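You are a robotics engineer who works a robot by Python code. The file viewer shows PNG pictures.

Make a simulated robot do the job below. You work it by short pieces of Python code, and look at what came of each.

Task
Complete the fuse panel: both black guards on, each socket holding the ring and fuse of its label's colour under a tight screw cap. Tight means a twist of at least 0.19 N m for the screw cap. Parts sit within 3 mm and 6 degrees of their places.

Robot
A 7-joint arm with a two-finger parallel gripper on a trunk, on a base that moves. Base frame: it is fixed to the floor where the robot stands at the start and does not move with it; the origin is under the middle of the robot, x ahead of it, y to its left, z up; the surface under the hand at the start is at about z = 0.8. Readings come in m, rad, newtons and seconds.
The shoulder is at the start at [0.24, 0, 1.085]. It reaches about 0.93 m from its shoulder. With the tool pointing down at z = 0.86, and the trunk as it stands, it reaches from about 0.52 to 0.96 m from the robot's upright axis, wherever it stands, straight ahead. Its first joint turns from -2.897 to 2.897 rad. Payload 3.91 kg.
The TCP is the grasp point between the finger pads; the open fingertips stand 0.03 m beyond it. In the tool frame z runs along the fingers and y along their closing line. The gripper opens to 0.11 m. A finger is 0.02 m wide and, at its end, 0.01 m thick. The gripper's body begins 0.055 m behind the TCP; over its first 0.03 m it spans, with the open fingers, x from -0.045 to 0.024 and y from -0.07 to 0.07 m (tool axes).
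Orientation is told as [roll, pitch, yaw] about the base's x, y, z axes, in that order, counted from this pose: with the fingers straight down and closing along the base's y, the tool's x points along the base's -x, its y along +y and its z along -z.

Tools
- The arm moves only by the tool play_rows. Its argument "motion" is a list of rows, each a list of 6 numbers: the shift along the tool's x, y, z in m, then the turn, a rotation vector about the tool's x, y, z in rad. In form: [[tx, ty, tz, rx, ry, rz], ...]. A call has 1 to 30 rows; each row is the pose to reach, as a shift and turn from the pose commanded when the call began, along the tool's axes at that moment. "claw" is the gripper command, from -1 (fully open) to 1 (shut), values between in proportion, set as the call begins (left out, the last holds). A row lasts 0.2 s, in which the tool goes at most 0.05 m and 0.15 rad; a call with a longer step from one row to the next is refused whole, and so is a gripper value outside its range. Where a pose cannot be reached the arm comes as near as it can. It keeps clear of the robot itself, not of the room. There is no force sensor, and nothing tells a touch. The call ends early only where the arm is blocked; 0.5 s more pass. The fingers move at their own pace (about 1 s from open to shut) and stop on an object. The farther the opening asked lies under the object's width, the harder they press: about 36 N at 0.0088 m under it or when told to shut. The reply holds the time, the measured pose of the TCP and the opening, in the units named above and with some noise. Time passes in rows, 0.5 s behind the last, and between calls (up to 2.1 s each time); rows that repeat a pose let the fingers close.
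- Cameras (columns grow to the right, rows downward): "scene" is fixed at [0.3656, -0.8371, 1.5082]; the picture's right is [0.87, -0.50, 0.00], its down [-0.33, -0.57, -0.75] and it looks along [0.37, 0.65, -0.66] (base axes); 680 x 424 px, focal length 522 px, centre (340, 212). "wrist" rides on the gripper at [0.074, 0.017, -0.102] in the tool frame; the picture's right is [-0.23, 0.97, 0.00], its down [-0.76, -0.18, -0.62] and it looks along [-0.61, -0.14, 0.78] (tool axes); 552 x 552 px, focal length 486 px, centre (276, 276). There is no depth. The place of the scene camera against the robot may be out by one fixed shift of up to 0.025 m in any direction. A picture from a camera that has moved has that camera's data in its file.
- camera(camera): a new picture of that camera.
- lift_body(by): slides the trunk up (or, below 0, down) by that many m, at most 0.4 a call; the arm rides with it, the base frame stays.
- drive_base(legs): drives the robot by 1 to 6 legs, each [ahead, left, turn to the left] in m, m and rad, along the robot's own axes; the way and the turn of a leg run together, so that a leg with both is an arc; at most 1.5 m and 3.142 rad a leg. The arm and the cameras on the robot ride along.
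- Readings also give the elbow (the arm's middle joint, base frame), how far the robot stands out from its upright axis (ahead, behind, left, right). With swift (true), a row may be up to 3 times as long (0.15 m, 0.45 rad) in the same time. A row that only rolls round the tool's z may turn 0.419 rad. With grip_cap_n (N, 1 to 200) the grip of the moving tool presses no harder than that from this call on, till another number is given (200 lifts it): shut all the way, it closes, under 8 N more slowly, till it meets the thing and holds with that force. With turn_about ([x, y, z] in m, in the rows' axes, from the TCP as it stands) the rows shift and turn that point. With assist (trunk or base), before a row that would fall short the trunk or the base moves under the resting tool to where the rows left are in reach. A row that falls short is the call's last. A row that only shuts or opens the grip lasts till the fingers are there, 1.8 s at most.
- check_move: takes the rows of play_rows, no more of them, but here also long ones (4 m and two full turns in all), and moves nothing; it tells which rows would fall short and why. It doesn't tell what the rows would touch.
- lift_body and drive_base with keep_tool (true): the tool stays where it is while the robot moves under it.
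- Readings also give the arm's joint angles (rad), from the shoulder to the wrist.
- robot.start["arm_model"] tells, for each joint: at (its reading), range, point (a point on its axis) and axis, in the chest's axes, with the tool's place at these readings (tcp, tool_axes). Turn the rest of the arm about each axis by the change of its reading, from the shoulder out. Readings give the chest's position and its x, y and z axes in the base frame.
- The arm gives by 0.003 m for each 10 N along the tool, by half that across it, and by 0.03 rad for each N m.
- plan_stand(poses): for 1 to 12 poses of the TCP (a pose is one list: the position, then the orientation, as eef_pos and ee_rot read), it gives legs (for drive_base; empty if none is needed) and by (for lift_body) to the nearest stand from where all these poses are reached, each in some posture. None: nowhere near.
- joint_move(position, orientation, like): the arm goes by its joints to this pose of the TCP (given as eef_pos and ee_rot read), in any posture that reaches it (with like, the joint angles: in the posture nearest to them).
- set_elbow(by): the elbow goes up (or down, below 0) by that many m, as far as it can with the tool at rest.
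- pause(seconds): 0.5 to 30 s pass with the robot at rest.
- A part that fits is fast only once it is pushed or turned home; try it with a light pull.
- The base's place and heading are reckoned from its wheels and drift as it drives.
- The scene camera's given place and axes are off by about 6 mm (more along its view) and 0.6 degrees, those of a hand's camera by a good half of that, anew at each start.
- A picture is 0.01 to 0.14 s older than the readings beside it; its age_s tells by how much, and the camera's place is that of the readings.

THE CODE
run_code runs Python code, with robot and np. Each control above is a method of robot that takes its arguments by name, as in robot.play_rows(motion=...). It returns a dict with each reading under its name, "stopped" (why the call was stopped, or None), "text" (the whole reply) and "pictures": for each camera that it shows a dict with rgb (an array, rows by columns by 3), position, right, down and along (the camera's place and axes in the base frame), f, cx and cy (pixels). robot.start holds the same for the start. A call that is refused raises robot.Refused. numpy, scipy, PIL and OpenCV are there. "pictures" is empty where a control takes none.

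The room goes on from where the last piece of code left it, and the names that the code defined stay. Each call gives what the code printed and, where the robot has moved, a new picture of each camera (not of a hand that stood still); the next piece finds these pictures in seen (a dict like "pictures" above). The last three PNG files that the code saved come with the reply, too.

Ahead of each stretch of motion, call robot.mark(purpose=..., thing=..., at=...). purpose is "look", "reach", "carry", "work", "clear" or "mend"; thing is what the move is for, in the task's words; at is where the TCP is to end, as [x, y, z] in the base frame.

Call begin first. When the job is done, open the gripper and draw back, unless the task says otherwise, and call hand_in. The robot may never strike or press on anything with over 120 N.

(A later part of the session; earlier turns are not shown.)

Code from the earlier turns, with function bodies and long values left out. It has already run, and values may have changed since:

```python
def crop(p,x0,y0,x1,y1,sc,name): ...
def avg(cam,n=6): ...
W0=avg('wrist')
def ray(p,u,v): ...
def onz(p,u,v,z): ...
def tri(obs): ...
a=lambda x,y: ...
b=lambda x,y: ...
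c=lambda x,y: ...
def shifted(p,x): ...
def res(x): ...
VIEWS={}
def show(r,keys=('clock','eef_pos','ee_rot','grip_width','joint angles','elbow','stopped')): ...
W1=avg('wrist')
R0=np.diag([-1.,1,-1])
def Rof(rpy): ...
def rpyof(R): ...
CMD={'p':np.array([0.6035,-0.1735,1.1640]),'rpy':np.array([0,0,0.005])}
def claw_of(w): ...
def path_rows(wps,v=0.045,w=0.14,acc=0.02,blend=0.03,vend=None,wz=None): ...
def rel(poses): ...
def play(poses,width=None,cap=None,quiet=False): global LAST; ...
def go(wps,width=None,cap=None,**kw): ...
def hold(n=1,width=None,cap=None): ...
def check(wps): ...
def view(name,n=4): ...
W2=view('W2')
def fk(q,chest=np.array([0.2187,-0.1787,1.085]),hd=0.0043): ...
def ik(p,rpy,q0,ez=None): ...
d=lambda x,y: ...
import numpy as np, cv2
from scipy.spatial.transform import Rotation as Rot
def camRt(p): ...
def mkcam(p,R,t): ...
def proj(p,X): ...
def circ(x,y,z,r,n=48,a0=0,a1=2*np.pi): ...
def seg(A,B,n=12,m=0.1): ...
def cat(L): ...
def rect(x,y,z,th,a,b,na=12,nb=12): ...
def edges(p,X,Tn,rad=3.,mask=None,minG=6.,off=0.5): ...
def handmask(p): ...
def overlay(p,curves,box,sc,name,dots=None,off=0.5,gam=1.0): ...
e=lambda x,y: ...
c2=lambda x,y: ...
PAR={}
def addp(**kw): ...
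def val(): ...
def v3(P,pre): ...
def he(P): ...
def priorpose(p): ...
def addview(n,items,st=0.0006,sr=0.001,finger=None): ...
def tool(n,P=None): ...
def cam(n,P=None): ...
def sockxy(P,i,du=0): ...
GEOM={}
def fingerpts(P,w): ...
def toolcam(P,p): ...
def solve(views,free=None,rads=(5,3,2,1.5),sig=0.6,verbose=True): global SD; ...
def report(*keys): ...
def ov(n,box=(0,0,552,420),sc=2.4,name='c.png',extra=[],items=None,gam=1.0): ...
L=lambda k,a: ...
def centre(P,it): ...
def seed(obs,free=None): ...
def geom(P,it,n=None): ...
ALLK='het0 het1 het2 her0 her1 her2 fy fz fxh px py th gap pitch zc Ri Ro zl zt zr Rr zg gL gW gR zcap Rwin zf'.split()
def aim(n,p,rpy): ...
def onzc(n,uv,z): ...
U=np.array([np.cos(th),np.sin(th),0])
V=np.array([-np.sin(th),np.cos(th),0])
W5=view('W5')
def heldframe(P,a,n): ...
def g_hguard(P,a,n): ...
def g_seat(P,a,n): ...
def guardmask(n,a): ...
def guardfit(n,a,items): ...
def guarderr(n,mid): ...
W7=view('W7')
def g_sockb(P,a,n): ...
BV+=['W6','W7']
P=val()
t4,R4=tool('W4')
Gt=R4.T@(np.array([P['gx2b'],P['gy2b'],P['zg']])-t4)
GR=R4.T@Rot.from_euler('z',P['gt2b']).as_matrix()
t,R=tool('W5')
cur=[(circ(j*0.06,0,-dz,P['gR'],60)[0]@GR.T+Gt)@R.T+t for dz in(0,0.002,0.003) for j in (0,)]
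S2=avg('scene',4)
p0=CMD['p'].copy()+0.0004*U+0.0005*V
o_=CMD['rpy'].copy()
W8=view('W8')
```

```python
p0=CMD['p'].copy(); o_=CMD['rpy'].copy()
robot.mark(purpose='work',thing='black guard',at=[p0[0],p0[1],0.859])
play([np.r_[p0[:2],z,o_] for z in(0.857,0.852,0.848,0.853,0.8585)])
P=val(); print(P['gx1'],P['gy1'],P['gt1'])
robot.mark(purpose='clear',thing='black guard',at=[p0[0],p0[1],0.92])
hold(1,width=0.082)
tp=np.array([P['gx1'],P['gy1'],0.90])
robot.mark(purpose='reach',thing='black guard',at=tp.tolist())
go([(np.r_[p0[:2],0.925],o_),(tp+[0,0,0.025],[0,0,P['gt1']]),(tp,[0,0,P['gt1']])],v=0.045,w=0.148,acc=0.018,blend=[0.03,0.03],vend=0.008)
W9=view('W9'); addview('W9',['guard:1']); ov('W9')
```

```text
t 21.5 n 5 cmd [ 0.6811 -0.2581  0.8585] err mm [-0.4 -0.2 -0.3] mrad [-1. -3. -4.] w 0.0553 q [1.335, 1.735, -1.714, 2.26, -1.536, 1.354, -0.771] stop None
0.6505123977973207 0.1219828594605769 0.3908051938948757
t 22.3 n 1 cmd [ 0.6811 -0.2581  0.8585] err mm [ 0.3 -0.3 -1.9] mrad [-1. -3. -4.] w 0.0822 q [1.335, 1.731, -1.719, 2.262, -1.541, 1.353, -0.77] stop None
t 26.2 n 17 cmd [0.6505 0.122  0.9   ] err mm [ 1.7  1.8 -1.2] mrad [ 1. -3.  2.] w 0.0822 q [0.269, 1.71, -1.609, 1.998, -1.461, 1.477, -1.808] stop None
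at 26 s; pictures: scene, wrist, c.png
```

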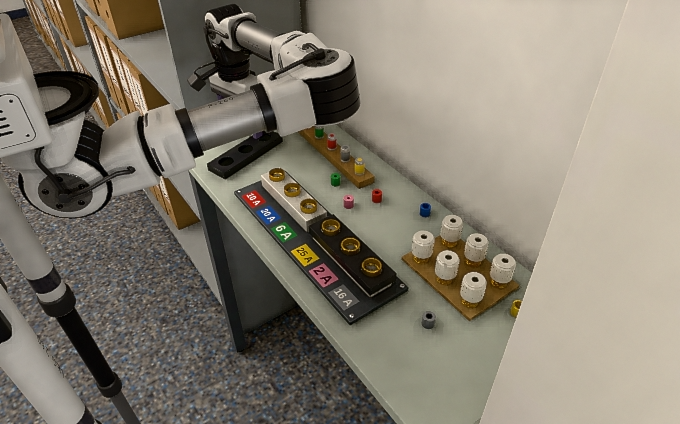

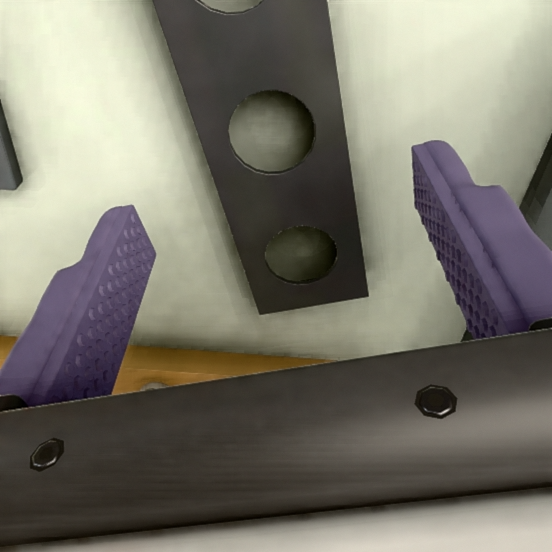

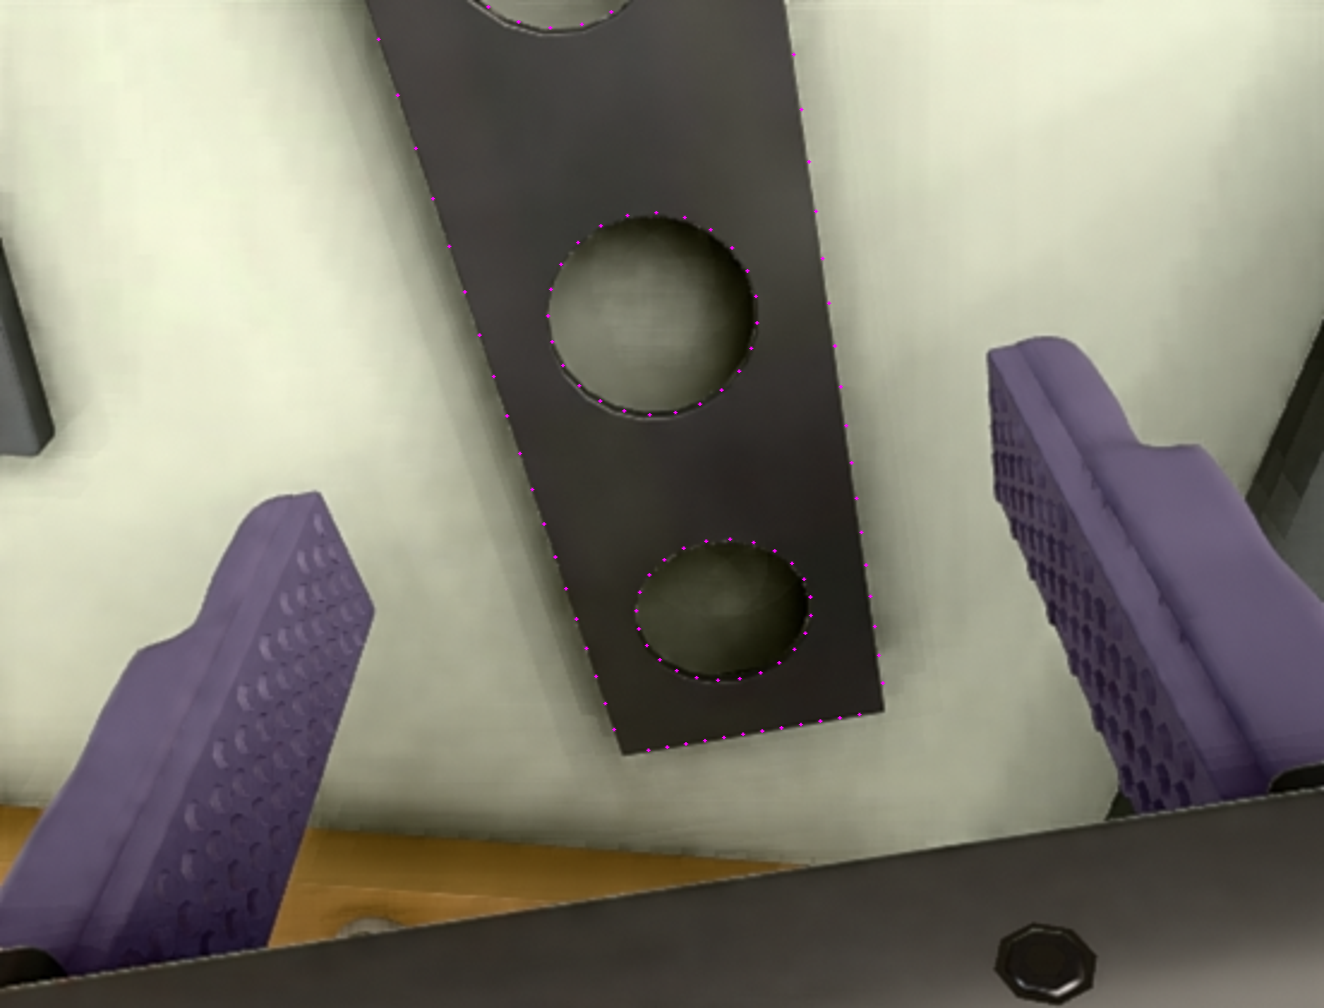

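```python
BV+=['W9']
solve(BV,rads=(2.5,1.5,1.2),verbose=False); report('gx1','gy1','gt1','zt','zg')
P=val(); t,R=tool('W9'); pf,Rf,_=fk(W9['r']['joint angles']); print(t,pf,rpyof(R),rpyof(Rf))
gp=np.array([P['gx1']-0.0004,P['gy1']-0.0005,P['zt']+0.0355]); gy=P['gt1']
robot.mark(purpose='reach',thing='black guard',at=gp.tolist())
go([(gp,[0,0,gy])],v=0.03,acc=0.015,vend=0.005)
W10=view('W10'); addview('W10',['guard:1'])
c_=cam('W10'); X,Tn=geom(val(),'guard:1','W10'); e_,n_,ok=edges(c_,X,Tn,5,W10['mask'])
dd=((e_-proj(c_,X))*n_).sum(1)[ok]; print(ok.sum(),np.median(abs(dd)))
if ok.sum()>45 and np.median(abs(dd))<3:
    hold(1,width=0.0,cap=32)
    W11=view('W11'); addview('W11',['guard:1']); ov('W11')
else: ov('W10')
```

```text
gx1=650.67±0.48  gy1=122.00±0.45  gt1=389.02±1.45  zt=800.48±0.70  zg=818.65±0.70
[0.6519 0.1229 0.8993] [0.6518 0.1227 0.8994] [ 0.0007 -0.0022  0.3921] [ 0.0012 -0.0019  0.392 ]
t 27.4 n 5 cmd [0.6503 0.1215 0.836 ] err mm [-0.4 -0.4  0.5] mrad [ 1. -2.  1.] w 0.0822 q [0.257, 1.637, -1.73, 2.0, -1.578, 1.4, -1.789] stop None
78 0.7345537273143599
t 28.6 n 1 cmd [0.6503 0.1215 0.836 ] err mm [-0.4 -0.4  0.5] mrad [ 1. -2.  1.] w 0.0549 q [0.257, 1.637, -1.73, 2.0, -1.578, 1.4, -1.789] stop None
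at 29 s; pictures: scene, wrist, c.png
```

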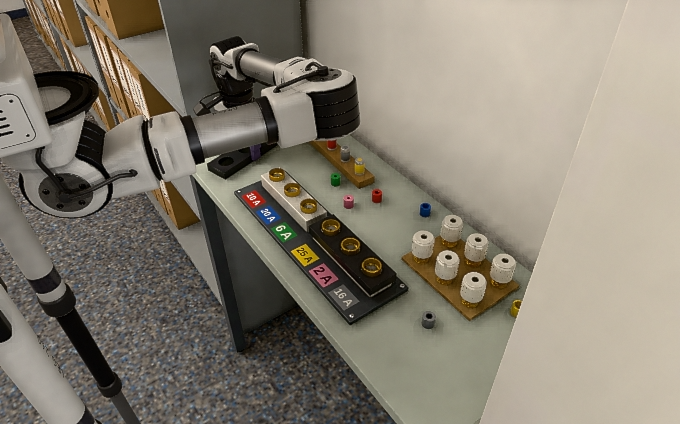

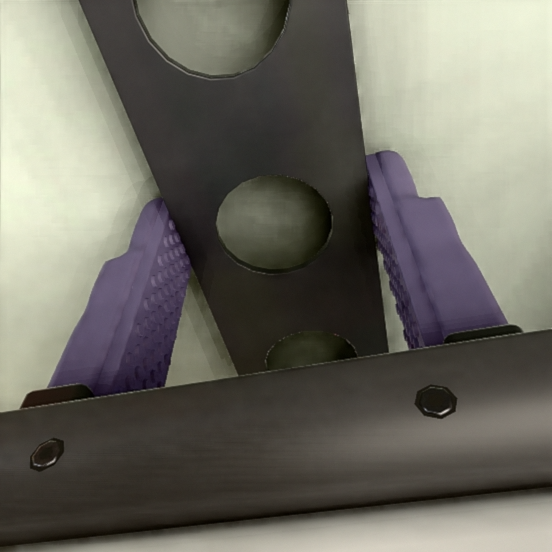

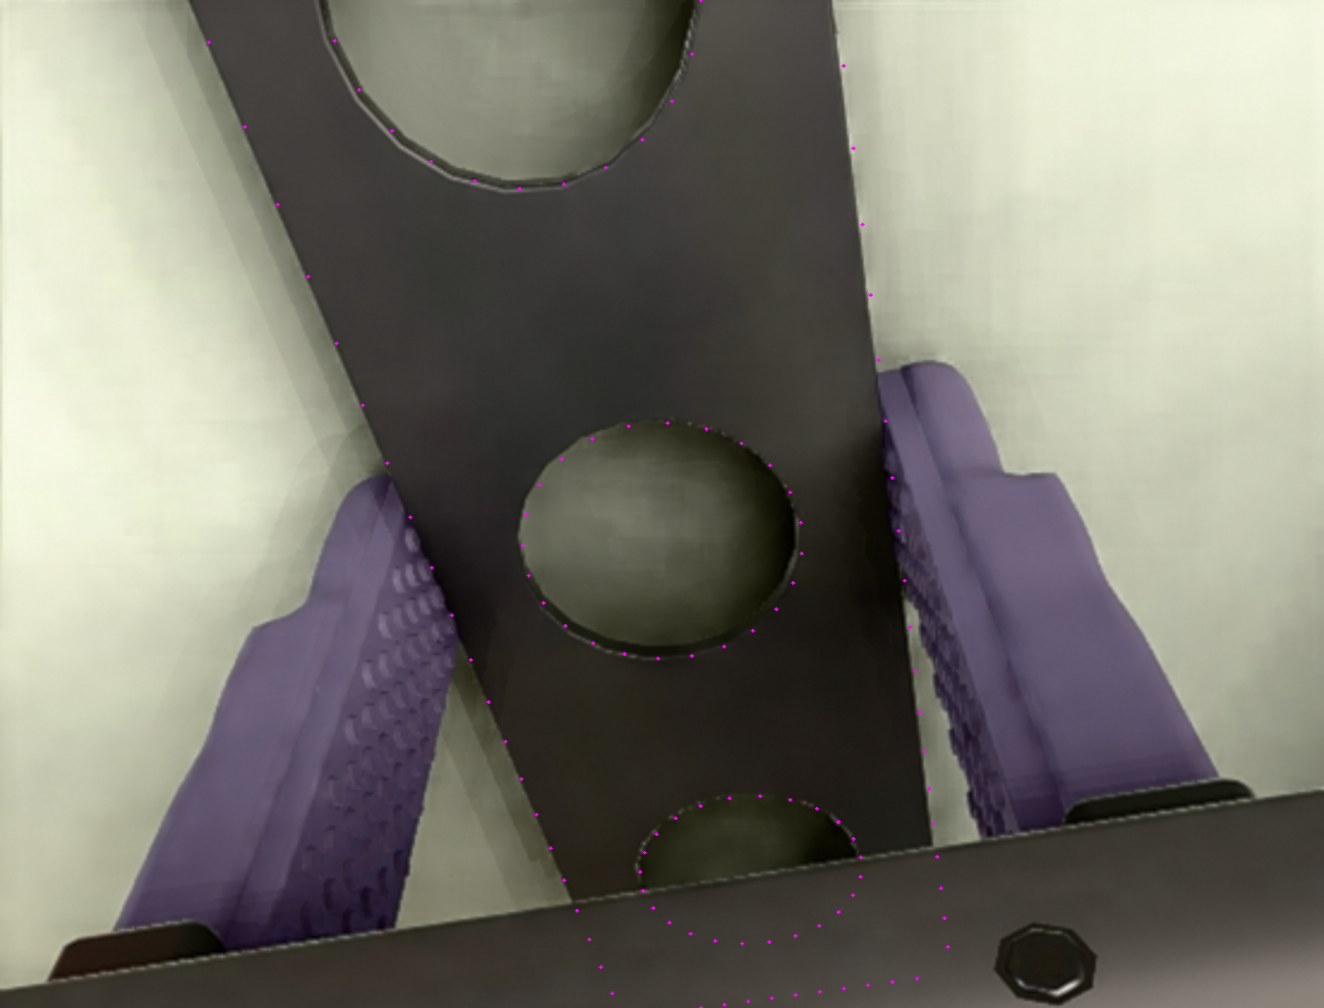

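```python
P=val(); addp(gx1b=(P['gx1'],.01),gy1b=(P['gy1'],.01),gt1b=(P['gt1'],.05))
W11['items']=['guard:1b']
solve(['W11'],free=lambda k:k.endswith('1b'),rads=(4,2,1.5))
BV+=['W10','W11']; solve(BV,rads=(2,1.3),verbose=False)
P=val(); t4,R4=tool('W11')
Gt=R4.T@(np.array([P['gx1b'],P['gy1b'],P['zg']])-t4); GR=R4.T@Rot.from_euler('z',P['gt1b']).as_matrix()
print(Gt,Rot.from_matrix(R0@GR).as_rotvec())
for i in range(3): addp(**{'Hg1t%d'%i:(Gt[i],.001),'Hg1r%d'%i:(0,.01)})
th=P['th']; U=np.array([np.cos(th),np.sin(th),0]); V=np.array([-np.sin(th),np.cos(th),0])
ty=th-np.pi/2-(P['gt1b']-rpyof(R4)[2])
tp=np.r_[sockxy(P,1),P['zc']+0.013]-Rof([0,0,ty])@Gt; print(tp,ty)
robot.mark(purpose='carry',thing='black guard',at=tp.tolist())
go([(CMD['p']+[0,-0.003,0.08],[0,0,gy]),(tp+[0,0,0.032],[0,0,ty]),(tp,[0,0,ty])],v=0.04,w=0.148,acc=0.012,blend=[0.035,0.018],vend=0.003)
W12=view('W12')
guardfit('W12','g1',['lab:0','lab:1','lab:2','sock:0','sock:1','sock:2','socko:0','socko:1','pin:1','seat:1'])
guarderr('W12',1); ov('W12',items=W12['items']+['hguard:g1']); print(fk(LAST['joint angles'])[0])
```

```text
W11 n 65 med 0.37 dt [0. 0. 0.] dr [0. 0. 0.]
[-0.0008  0.      0.0183] [ 0.0013  0.0013 -0.0004]
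[ 0.665  -0.0947  0.8827] -1.4713603929250996
t 32.8 n 19 cmd [ 0.665  -0.0947  0.8827] err mm [ 0.6 -0.1 -0.6] mrad [ 1.  0. -1.] w 0.0549 q [0.911, 1.801, -1.67, 2.306, -1.463, 1.346, -0.293] stop None
W12 n 136 med 0.22 dt [0.56 0.29 0.18] dr [ 0.9  0.4 -0.2]
tool [ 0.6655 -0.0953  0.882 ] [-0.0013 -0.0002 -1.4731] cmd (array([ 0.665 , -0.0947,  0.8827]), array([ 0.    ,  0.    , -1.4714]))
0 [ 0.54 -0.68 12.4 ]
1 [ 0.44 -0.64 12.33]
2 [ 0.33 -0.59 12.27]
[ 0.6653 -0.0956  0.8816]
at 33 s; pictures: scene, wrist, c.png
```

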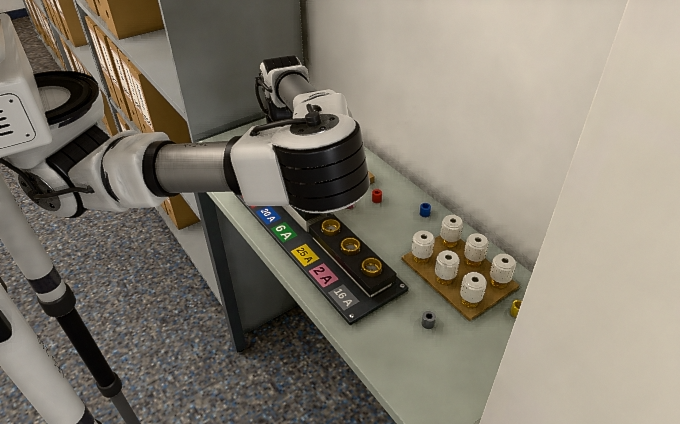

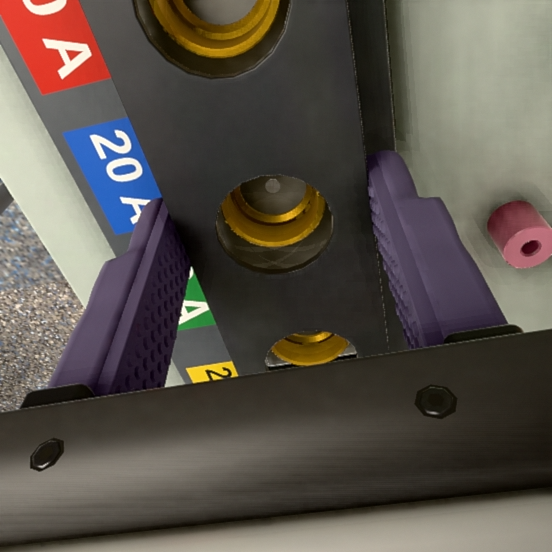

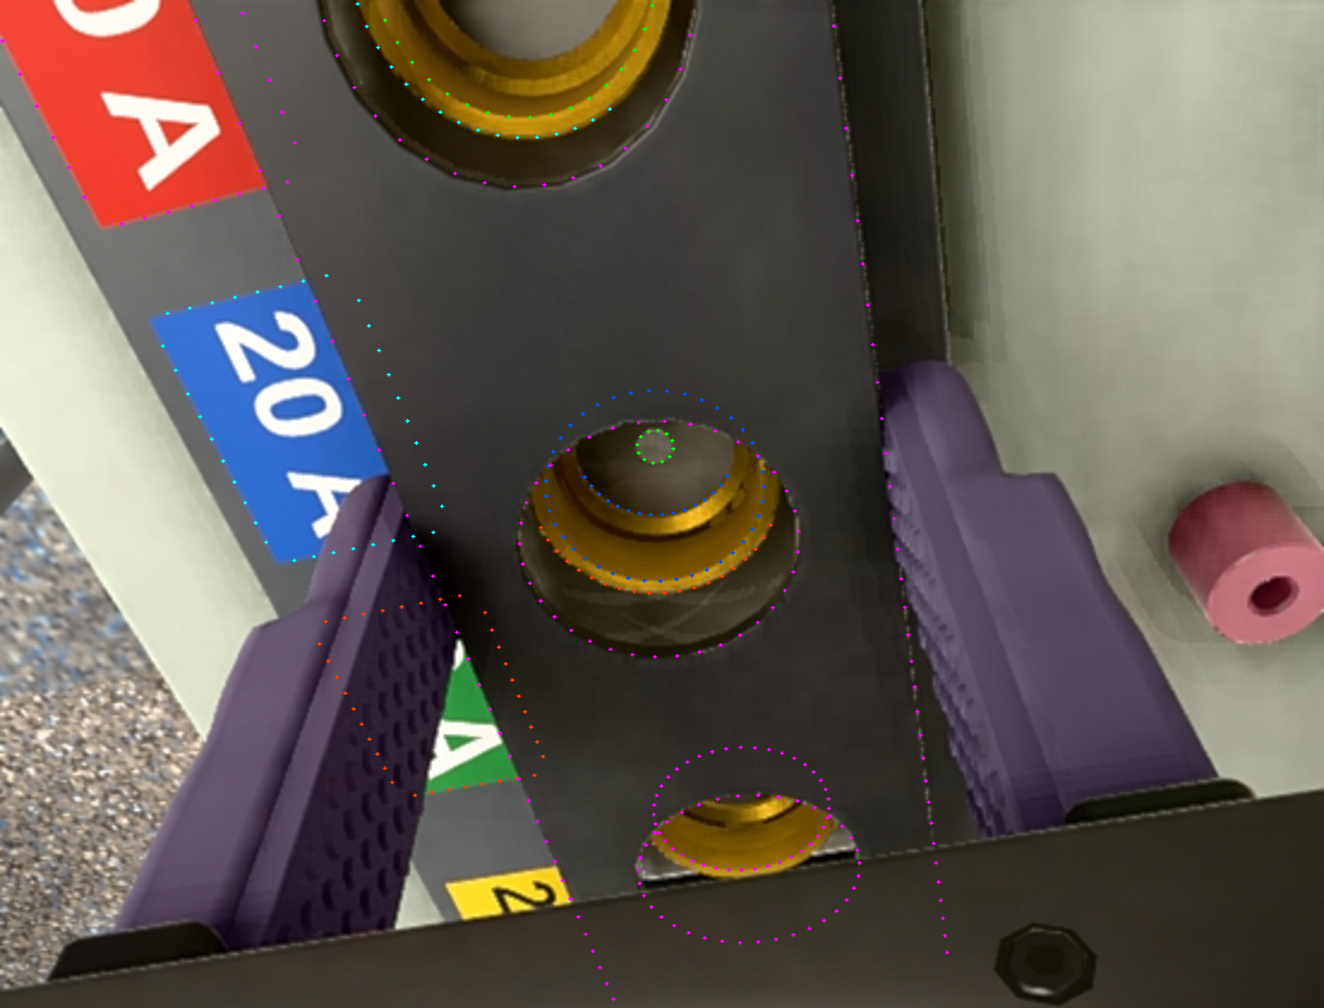

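```python
p0=CMD['p']-0.0003*U+0.0003*V; o_=CMD['rpy']+[0,0,0.001]
robot.mark(purpose='work',thing='black guard',at=[p0[0],p0[1],0.8605])
r=play([np.r_[p0[:2],z,o_] for z in(0.880,0.876,0.872,0.868,0.864,0.861,0.859)])
pf=fk(r['joint angles'])[0]; print(pf)
if pf[2]<0.8625:
    r=play([np.r_[p0[:2],z,o_] for z in(0.854,0.849,0.848,0.854,0.860,0.864)])
    print(fk(r['joint angles'])[0])
W13=view('W13')
guardfit('W13','g1',['lab:0','lab:1','lab:2','sock:0','sock:1','sock:2','socko:0','socko:1','pin:1','seat:1'])
guarderr('W13',1); ov('W13',items=W13['items']+['hguard:g1'])
```

```text
t 34.5 n 7 cmd [ 0.6647 -0.0944  0.859 ] err mm [0.5 1.2 1.6] mrad [-1. -0. -1.] w 0.0549 q [0.895, 1.777, -1.728, 2.304, -1.52, 1.319, -0.281] stop None
[ 0.6653 -0.0948  0.8597]
t 36.1 n 6 cmd [ 0.6647 -0.0944  0.864 ] err mm [ 0.2  0.7 -0.3] mrad [-1. -0. -4.] w 0.0549 q [0.897, 1.782, -1.717, 2.307, -1.51, 1.323, -0.278] stop None
[ 0.6645 -0.0942  0.8638]
W13 n 98 med 0.15 dt [-0.12 -0.19  0.05] dr [0.3 1.1 0.2]
tool [ 0.6645 -0.0942  0.8638] [-0.0004 -0.0008 -1.473 ] cmd (array([ 0.6647, -0.0944,  0.864 ]), array([ 0.    ,  0.    , -1.4704]))
0 [-0.34  0.48 -5.85]
1 [-0.44  0.52 -5.88]
2 [-0.54  0.57 -5.9 ]
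at 36 s; pictures: scene, wrist, c.png
```

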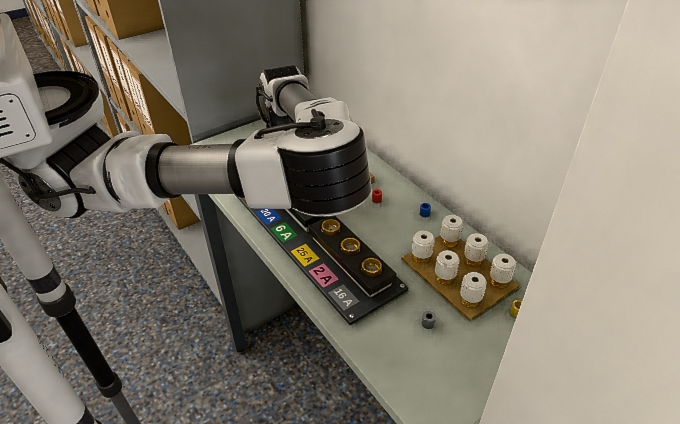

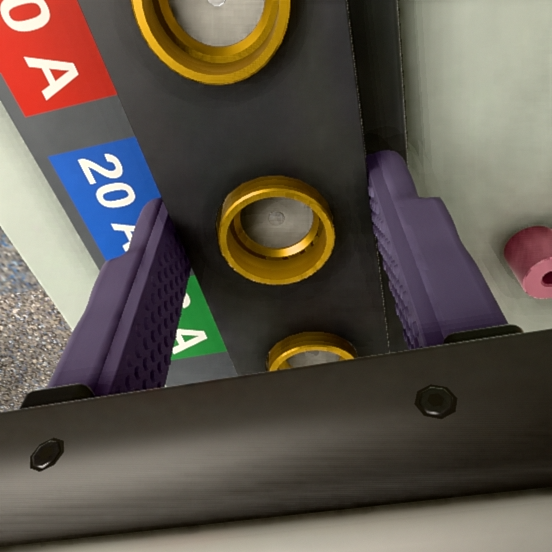

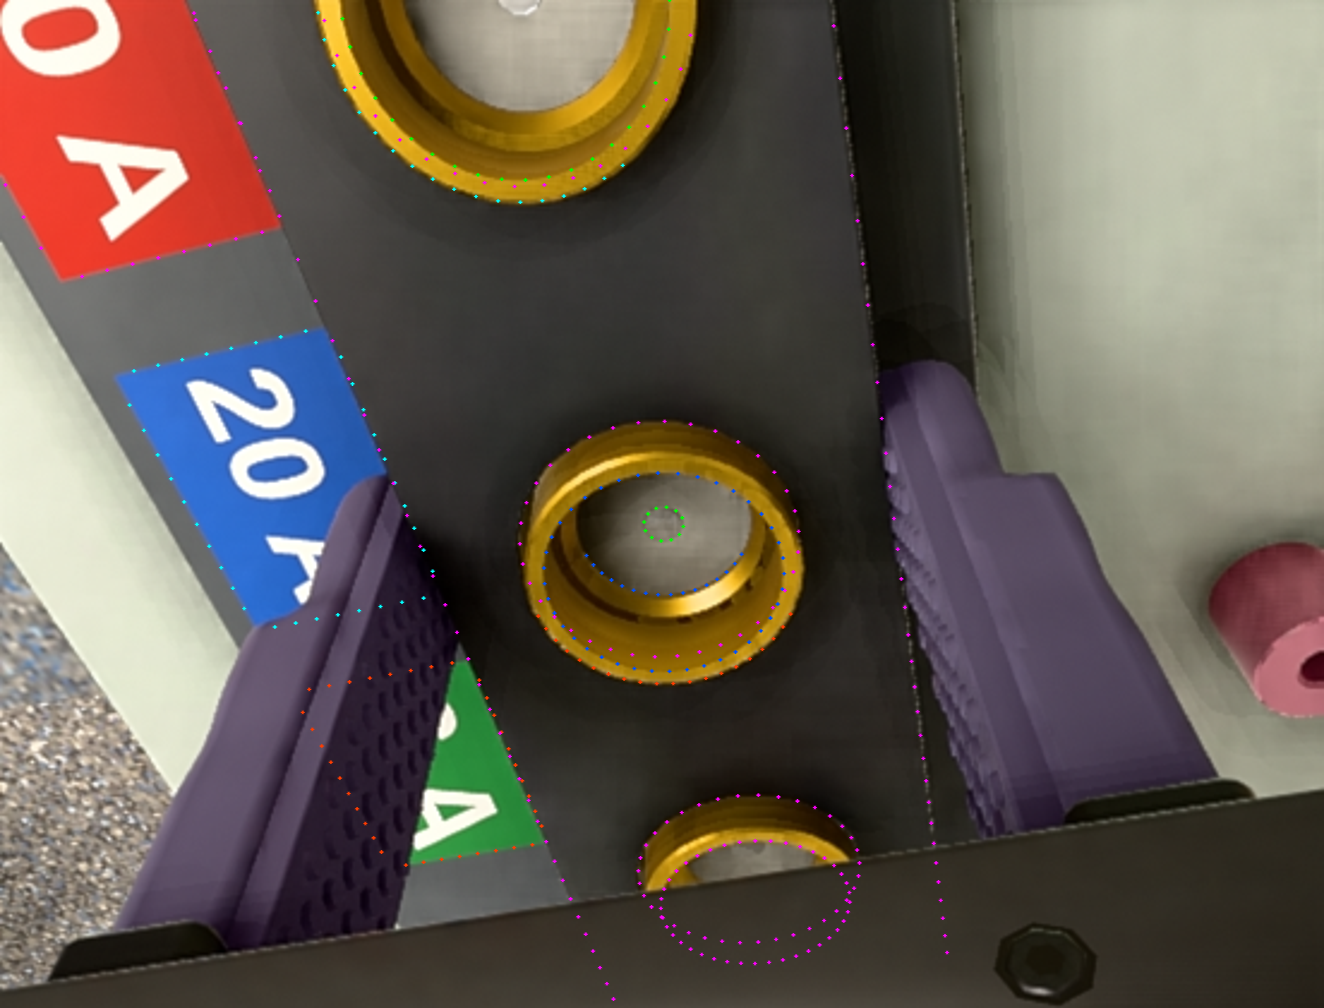

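```python
W12['items']+=['ring:pink']; BV+=['W8','W12','W13']
WP=[0,0,1]; WR=[0,0,1]
for n in BV[1:]:
    t,R=tool(n); VIEWS[n]['prior']=priorpose(VIEWS[n]); t0,R0_=VIEWS[n]['prior']
    dr=Rot.from_matrix(R@R0_.T).as_rotvec()
    for i in range(3): PAR[n+'t%d'%i]=[(t-t0)[i],0,0.0005]; PAR[n+'r%d'%i]=[dr[i],0,0.001]
solve(BV,rads=(2,1.3,1.2)); report(*ALLK,'zpin','Rpin','zfl','Rs','zb')
P=val()
for k in ['red','green','blue','pink','yellow','grey']:
    X=np.array([P['rx_'+k],P['ry_'+k],0]); F=np.array([P['fx_'+k],P['fy_'+k],0]); print(k,X[:2],'uv',U@X,V@X,SD['rx_'+k],'fuse uv',U@F,V@F)
```

```text
W0 n 710 med 0.14 dt [-1.86  4.93  0.4 ] dr [ 0.2 -0.7  4. ]
W1 n 860 med 0.14 dt [-0.46  0.35 -0.41] dr [1.3 0.5 0.6]
W2 n 460 med 0.12 dt [-0.06 -0.48 -1.26] dr [-0.6  0.5  0.2]
W3 n 137 med 0.25 dt [0.29 0.14 0.28] dr [-0.3  0.8 -0.1]
W4 n 86 med 0.31 dt [-0.11  0.33 -0.35] dr [-0.1  0.7  0. ]
W5 n 139 med 0.14 dt [ 0.33 -0.57  0.04] dr [ 0.4 -0.7 -0.9]
W6 n 148 med 0.21 dt [-0.09  0.58  0.19] dr [-0.   0.5  0.6]
W7 n 103 med 0.09 dt [-0.18 -0.46  0.99] dr [-0.3 -0.1  0.1]
W9 n 98 med 0.16 dt [ 0.06 -0.1  -0.25] dr [-0.1 -0.2  0.1]
W10 n 73 med 0.25 dt [-0.19  0.55  0.25] dr [-0.  -0.2 -0.2]
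W11 n 65 med 0.29 dt [-0.    0.    0.29] dr [-0.2 -0.  -0. ]
W8 n 106 med 0.09 dt [-0.08 -0.5  -0.12] dr [0.2 0.4 0.1]
W12 n 174 med 0.2 dt [0.28 0.17 0.29] dr [ 0.6  0.1 -0.5]
W13 n 95 med 0.12 dt [ 0.05 -0.09 -0.16] dr [ 0.3  0.5 -0.4]
het0=-0.70±0.23  het1=-0.00±0.15  het2=4.20±0.60  her0=-0.70±0.66  her1=-2.74±0.58  her2=-4.04±0.80  fy=0.75±0.16  fz=29.84±0.49  fxh=9.82±0.09  px=674.78±0.16  py=-192.31±0.18  th=99.28±0.77  gap=74.01±0.10  pitch=60.05±0.05  zc=851.12±0.61  Ri=13.92±0.02  Ro=15.92±0.03  zl=809.33±0.61  zt=799.94±0.62  zr=819.52±0.62  Rr=10.50±0.04  zg=818.22±0.62  gL=183.48±0.20  gW=55.70±0.07  gR=16.71±0.02  zcap=862.91±0.68  Rwin=5.54±0.04  zf=851.47±1.04  zpin=839.34±0.61  Rpin=2.47±0.02  zfl=839.20±0.64  Rs=10.85±0.09  zb=839.22±0.62
red [ 0.8228 -0.1616] uv 0.8027439800757344 -0.24223346607213617 0.00026748383632829156 fuse uv 0.8207077393481844 -0.055623757653879606
green [ 0.7763 -0.0711] uv 0.7654910217427728 -0.1475387857375277 0.00025858523727915453 fuse uv 0.8232132082751379 -0.000639665350914383
blue [ 0.8825 -0.246 ] uv 0.8538390048487532 -0.33206119926021704 0.0003166450611561284 fuse uv 0.8282016388853086 0.10931508876011284
pink [ 0.7639 -0.1474] uv 0.7455426297955002 -0.22223828925999697 0.00021185493987478795 fuse uv 0.8259960843970556 0.054297507050094056
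yellow [ 0.8661 -0.5193] uv 0.81044671801336 -0.6023847689579955 0.0003936367969827646 fuse uv 0.8159912353530113 -0.1654946561099492
grey [ 0.7267 -0.4634] uv 0.6772903299285259 -0.5330162987936357 0.0002425493819576865 fuse uv 0.8180710690177969 -0.11057792912861261
at 36 s; pictures: none, as the robot has not moved
```

```python
P=val(); th=P['th']; U=np.array([np.cos(th),np.sin(th),0]); V=np.array([-np.sin(th),np.cos(th),0]); Z=np.array([0,0,1.])
p0=CMD['p'].copy()+0.0002*U-0.0003*V; o_=CMD['rpy'].copy()
robot.mark(purpose='carry',thing='black guard',at=[p0[0],p0[1],0.8595])
play([np.r_[p0[:2],z,o_] for z in(0.861,0.8595)])
robot.mark(purpose='clear',thing='black guard',at=[p0[0],p0[1],0.91])
hold(1,width=0.070)
def ringxy(k): P=val(); return np.array([P['rx_'+k],P['ry_'+k],0])
tp=ringxy('red')+0.89*Z
robot.mark(purpose='reach',thing='red ring',at=tp.tolist())
go([(np.r_[p0[:2],0.915],o_),(tp+0.025*Z,[0,0,th]),(tp,[0,0,th])],v=0.04,w=0.148,acc=0.018,blend=[0.025,0.03],vend=0.01)
n='R1'; view(n); addview(n,['ring:red','ring:pink','ring:blue']); ov(n)
```

```text
t 36.8 n 2 cmd [ 0.6649 -0.0947  0.8595] err mm [-0.3  0.5  0.1] mrad [-1. -0. -4.] w 0.0549 q [0.894, 1.778, -1.728, 2.304, -1.518, 1.319, -0.278] stop None
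t 37.6 n 1 cmd [ 0.6649 -0.0947  0.8595] err mm [ 0.4  0.3 -0.7] mrad [-1. -0. -4.] w 0.0704 q [0.894, 1.777, -1.73, 2.304, -1.522, 1.318, -0.276] stop None
t 41.0 n 15 cmd [ 0.8228 -0.1616  0.89  ] err mm [ 0.4  0.1 -1.4] mrad [ 2.  3. -2.] w 0.0704 q [0.867, 1.676, -1.632, 1.791, -1.48, 1.489, -2.318] stop None
at 41 s; pictures: scene, wrist, c.png
```

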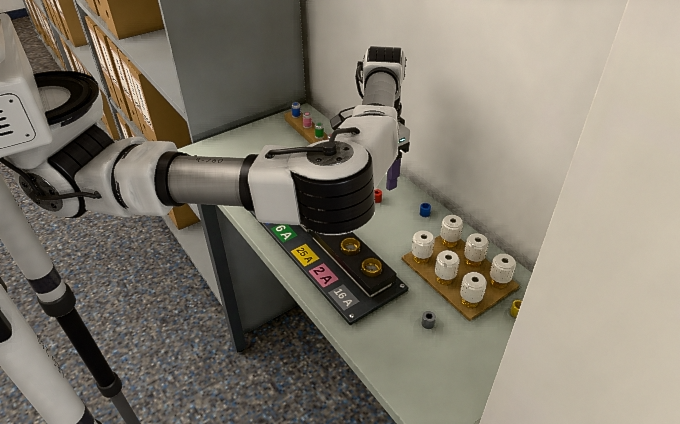

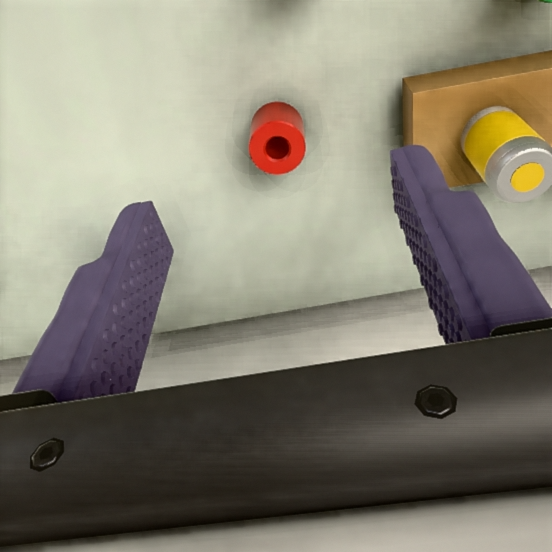

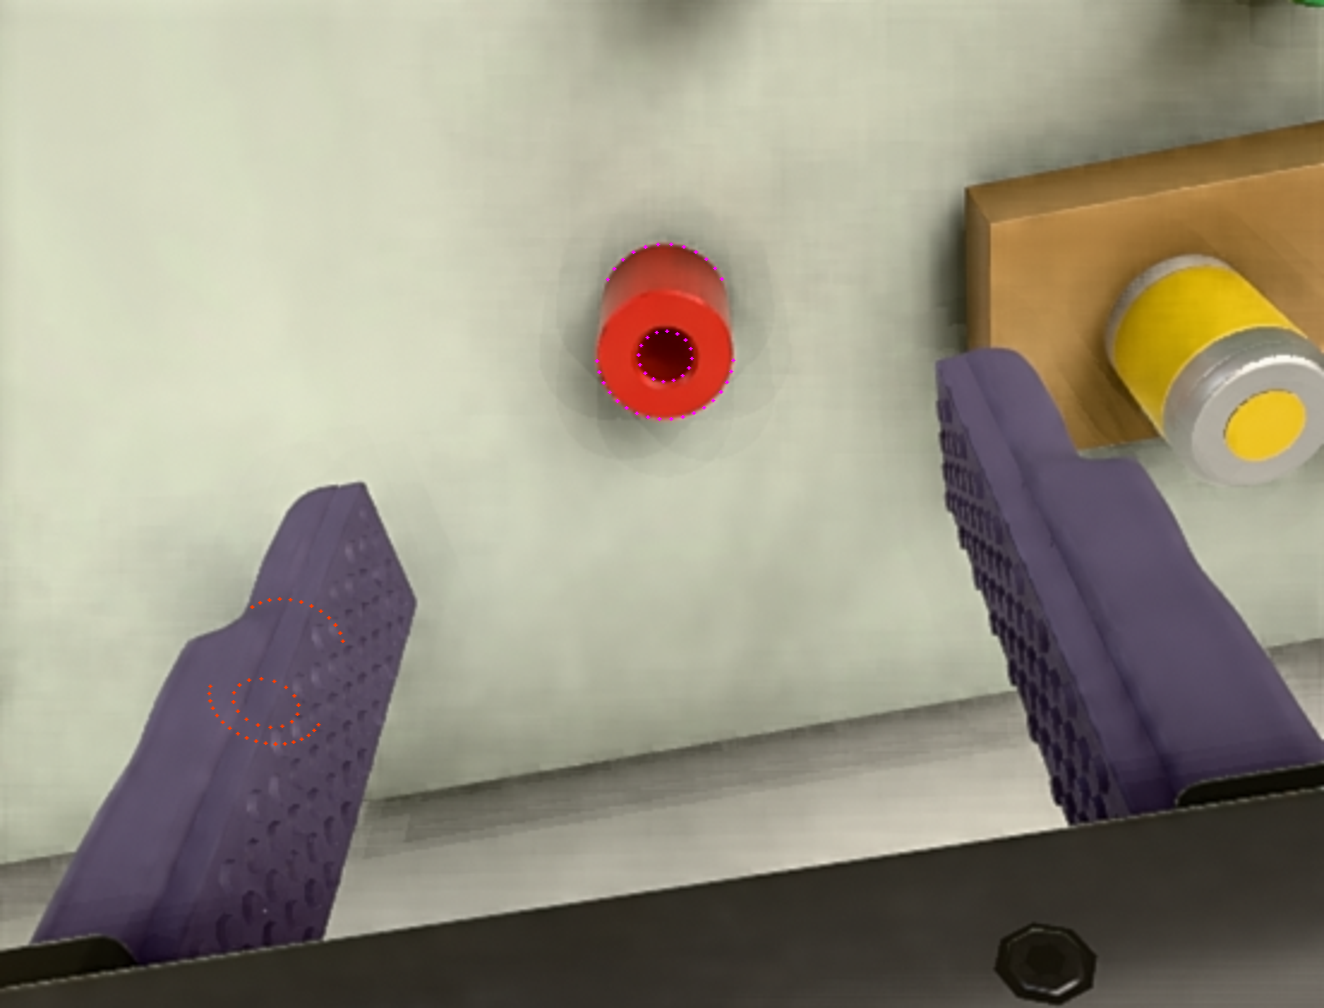

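```python
def addview(n,items,st=0.0005,sr=0.001,finger=None):
    p=VIEWS[n]; p['items']=items; p['prior']=priorpose(p); p['mask']=handmask(p); p['finger']=finger
    for i in range(3): addp(**{n+'t%d'%i:(0,st),n+'r%d'%i:(0,sr)})
def match(n,it,rad=5):
    c_=cam(n); X,Tn=geom(val(),it,n); e_,n_,ok=edges(c_,X,Tn,rad,VIEWS[n]['mask'])
    dd=((e_-proj(c_,X))*n_).sum(1)[ok]; return int(ok.sum()),round(float(np.median(abs(dd))),2) if ok.sum() else 9
def g_ring2(P,a,n):   # ring between the fingers, still on the table: near arcs and the far arc
    x,y=P['qx_'+a],P['qy_'+a]; c=VIEWS[n]['position']; b=np.arctan2(y-c[1],x-c[0])
    return cat([circ(x,y,P['zr'],P['Rr'],14,b-0.9,b+0.9),circ(x,y,P['zt'],P['Rr'],16,b+np.pi-1.1,b+np.pi+1.1)])
GEOM['ring2']=g_ring2
HELD={}
def grip_ring(k,yaw,n):
    gp=ringxy(k)+0.8438*Z
    robot.mark(purpose='reach',thing=k+' ring',at=gp.tolist())
    go([(gp,[0,0,yaw])],width=0.040,v=0.025,acc=0.012,vend=0.004)
    return close_ring(k,n)
def close_ring(k,n):
    view(n+'a'); addview(n+'a',['ring:'+k]); m=match(n+'a','ring:'+k); print('before closing',m)
    if m[0]<25 or m[1]>3: ov(n+'a'); raise RuntimeError('ring not where expected')
    hold(1,width=0.0,cap=22)
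    view(n); addview(n,['ring2:'+k]); t,R=tool(n); X=ringxy(k); yv=R[:,1]; X=X-yv*((X+0.82*Z-t)@yv)
    addp(**{'qx_'+k:(X[0],.003),'qy_'+k:(X[1],.003)})
    solve([n],free=lambda q:q in('qx_'+k,'qy_'+k),rads=(4,2,1.5))
    P=val(); top=R.T@(np.array([P['qx_'+k],P['qy_'+k],P['zr']])-t); bot=R.T@(np.array([P['qx_'+k],P['qy_'+k],P['zt']])-t)
    HELD.update(top=top,bot=bot,view=n); print('held top',top*1e3,'bottom',bot*1e3)
grip_ring('red',th,'Rg_red'); ov('Rg_red',box=(190,130,370,310),sc=6)
```

```text
t 42.3 n 4 cmd [ 0.8228 -0.1616  0.8438] err mm [ 1.5 -0.5  0.1] mrad [-3. -1. -2.] w 0.0396 q [0.855, 1.621, -1.703, 1.785, -1.55, 1.433, -2.309] stop None
before closing (46, 1.95)
t 43.2 n 1 cmd [ 0.8228 -0.1616  0.8438] err mm [ 1.4 -0.4 -0.1] mrad [-1. -1. -2.] w 0.0203 q [0.855, 1.621, -1.703, 1.785, -1.55, 1.431, -2.309] stop None
Rg_red n 30 med 0.32 dt [0. 0. 0.] dr [0. 0. 0.]
held top [ 1.324  -0.088  24.4612] bottom [ 1.3309 -0.0802 44.0417]
at 43 s; pictures: scene, wrist, c.png
```

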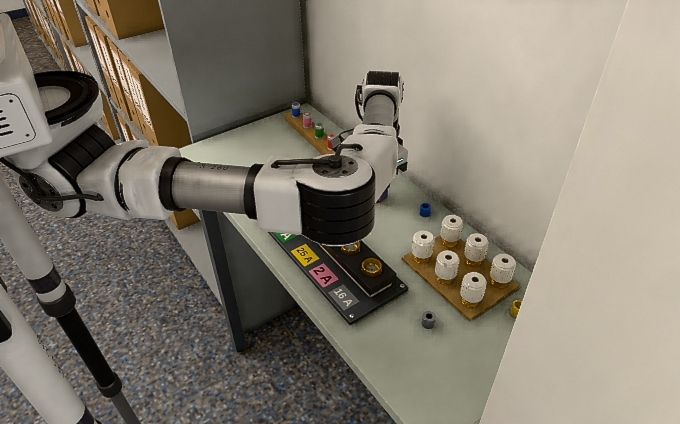

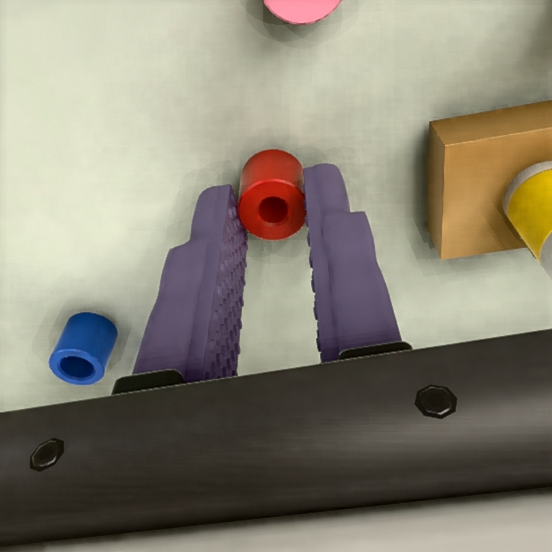

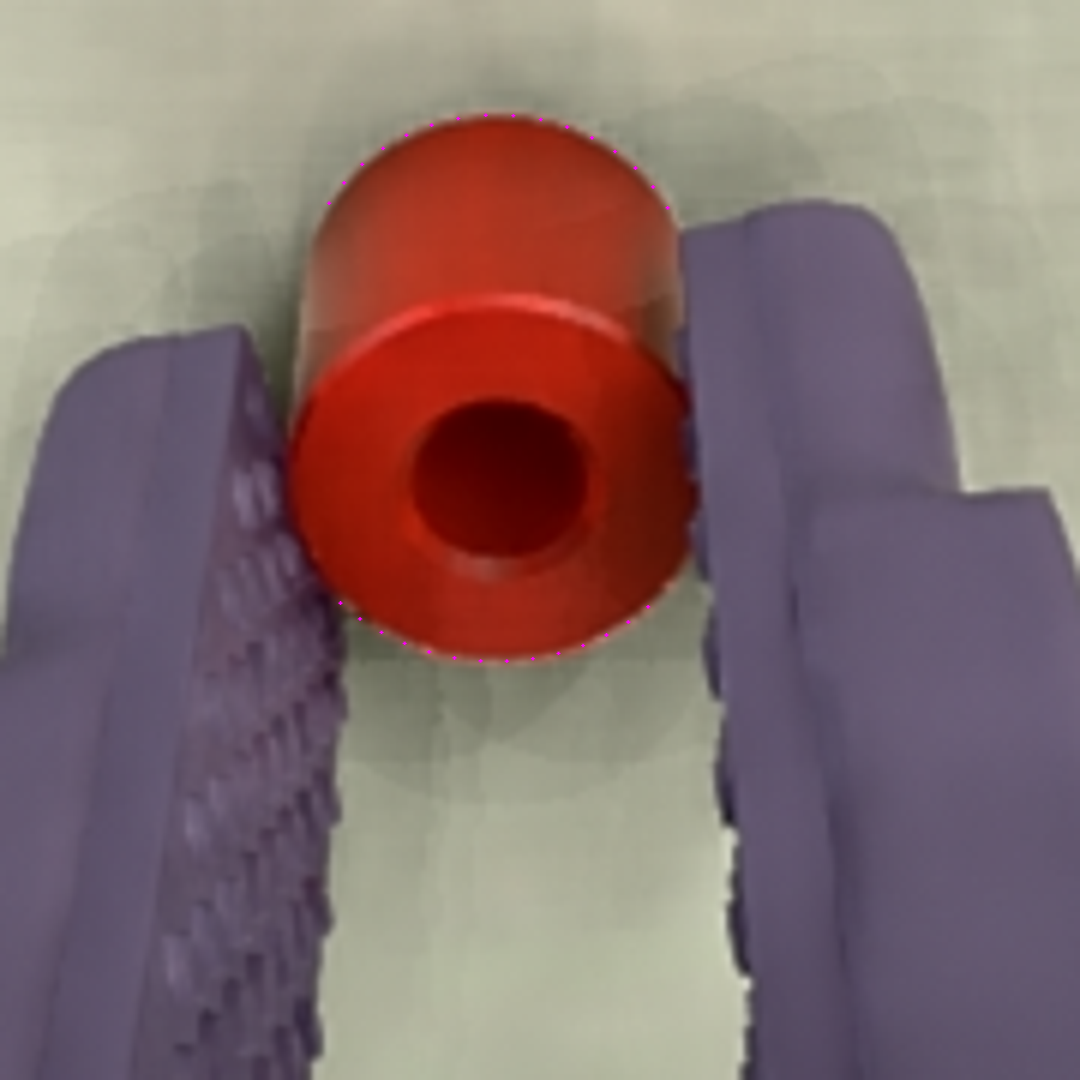

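```python
SOCK=dict(red=0,blue=1,green=2,yellow=3,pink=4,grey=5)
def sock3(i,z=0): return np.r_[sockxy(val(),i),z]
def cylmask(n,A,B,r):
    c=cam(n); m=np.zeros((552,552),np.uint8)
    K=np.vstack([circ(*A,r,24)[0],circ(*B,r,24)[0]])
    cv2.fillConvexPoly(m,cv2.convexHull(proj(c,K).astype(np.int32)),1); return m
def panelitems(n):
    its=[]; c=cam(n); P=val()
    for i in range(6):
        uv=proj(c,sock3(i,P['zc']))
        if -60<uv[0]<612 and -60<uv[1]<420 and (sock3(i,P['zc'])-c['position'])@c['along']>0.03:
            if i not in CAPPED: its+=['sock:%d'%i,'socko:%d'%i]
        its+=['lab:%d'%i]
    return its
FILLED={}; CAPPED=set()
def panelfit(n,r_held=0.0105,rads=(5,3,2,1.5),extra=[]):
    addview(n,[]); p=VIEWS[n]; p['items']=panelitems(n)+extra; P=val(); t,R=tool(n); c=cam(n)
    m=np.zeros((552,552),np.uint8)
    if r_held: m|=cylmask(n,t+R@HELD['top'],t+R@HELD['bot'],r_held)
    for i,(h,r) in FILLED.items(): m|=cylmask(n,sock3(i,P['zc']-0.002),sock3(i,h),r)
    p['mask2']=cv2.dilate(m,np.ones((9,9)))>0
    # guards hide part of the labels from some sides
    g=np.zeros((552,552),np.uint8)
    for j in(1,4):
        K=np.array([sock3(j,z)+a_*0.028*U+b_*0.092*V for a_ in(-1,1) for b_ in(-1,1) for z in(0.824,0.842)])
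        K=K[(K-c['position'])@c['along']>0.01]
        if len(K)>3: cv2.fillConvexPoly(g,cv2.convexHull(proj(c,K).astype(np.int32)),1)
    p['mask3']=cv2.dilate(g,np.ones((7,7)))>0
    solve([n],free=lambda k:k in[n+a_+b_ for a_ in'tr' for b_ in'012'],rads=rads)
src=open('lib2.py').read().replace("p['mask']|p['mask2'])","(p['mask']|p['mask2']|p['mask3'] if it.startswith('lab') and 'mask3' in p else p['mask']|p['mask2']))")
i0=src.index('def solve'); i1=src.index('def report'); open('lib2.py','w').write(src); exec(src[i0:i1])
def uvz(d_): return (np.array([U@d_,V@d_,d_[2]])*1e3).round(2)
def helderr(n,i,zref):
    t,R=tool(n); d_=t+R@HELD['bot']-sock3(i,zref); print('foot - target (u,v,z) mm',uvz(d_),' tool-cmd',uvz(t-VIEWS[n]['cmd'][0]),'rpy',rpyof(R)); return d_
def sameheld(n,box=(245,150,300,235)):
    x0,y0,x1,y1=box; A=VIEWS[HELD['view']]['rgb']; B=VIEWS[n]['rgb']
    return A[y0:y1,x0:x1],B[y0:y1,x0:x1]
def heldov(n,r,box=(150,90,410,330),sc=4.5,name='c.png',extra=[]):
    t,R=tool(n); ov(n,box=box,sc=sc,name=name,extra=[circ(*(t+R@HELD['top']),r,30)[0],circ(*(t+R@HELD['bot']),r,30)[0]]+extra)
def carry_ring(k,yaw,n,zup=0.918,via=[]):
    i=SOCK[k]; P=val(); tp=sock3(i,P['zc']-0.001)-Rof([0,0,yaw])@HELD['bot']
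    robot.mark(purpose='carry',thing=k+' ring',at=tp.tolist())
    go([(np.r_[CMD['p'][:2],zup],CMD['rpy'])]+via+[(np.r_[tp[:2],zup+0.005],[0,0,yaw]),(tp,[0,0,yaw])],v=0.04,w=0.148,acc=0.012,blend=[0.03]*(1+len(via))+[0.02],vend=0.003)
    view(n); panelfit(n); return helderr(n,i,P['zc'])
d_=carry_ring('red',th,'Rh_red'); heldov('Rh_red',0.0105,name='a.png'); ov('Rh_red')
```

```text
t 45.8 n 11 cmd [ 0.6605 -0.0358  0.8942] err mm [ 0.5 -0.  -0.6] mrad [-1. -1. -2.] w 0.0201 q [0.74, 1.726, -1.602, 2.26, -1.471, 1.449, -1.721] stop None
Rh_red n 102 med 0.11 dt [-0.34  0.14 -1.14] dr [-0.2 -0.3  0.7]
foot - target (u,v,z) mm [ 0.26 -0.08 -2.21]  tool-cmd [ 0.21 -0.04 -1.21] rpy [-0.001  -0.001   0.0958]
at 46 s; pictures: scene, wrist, a.png, c.png
```

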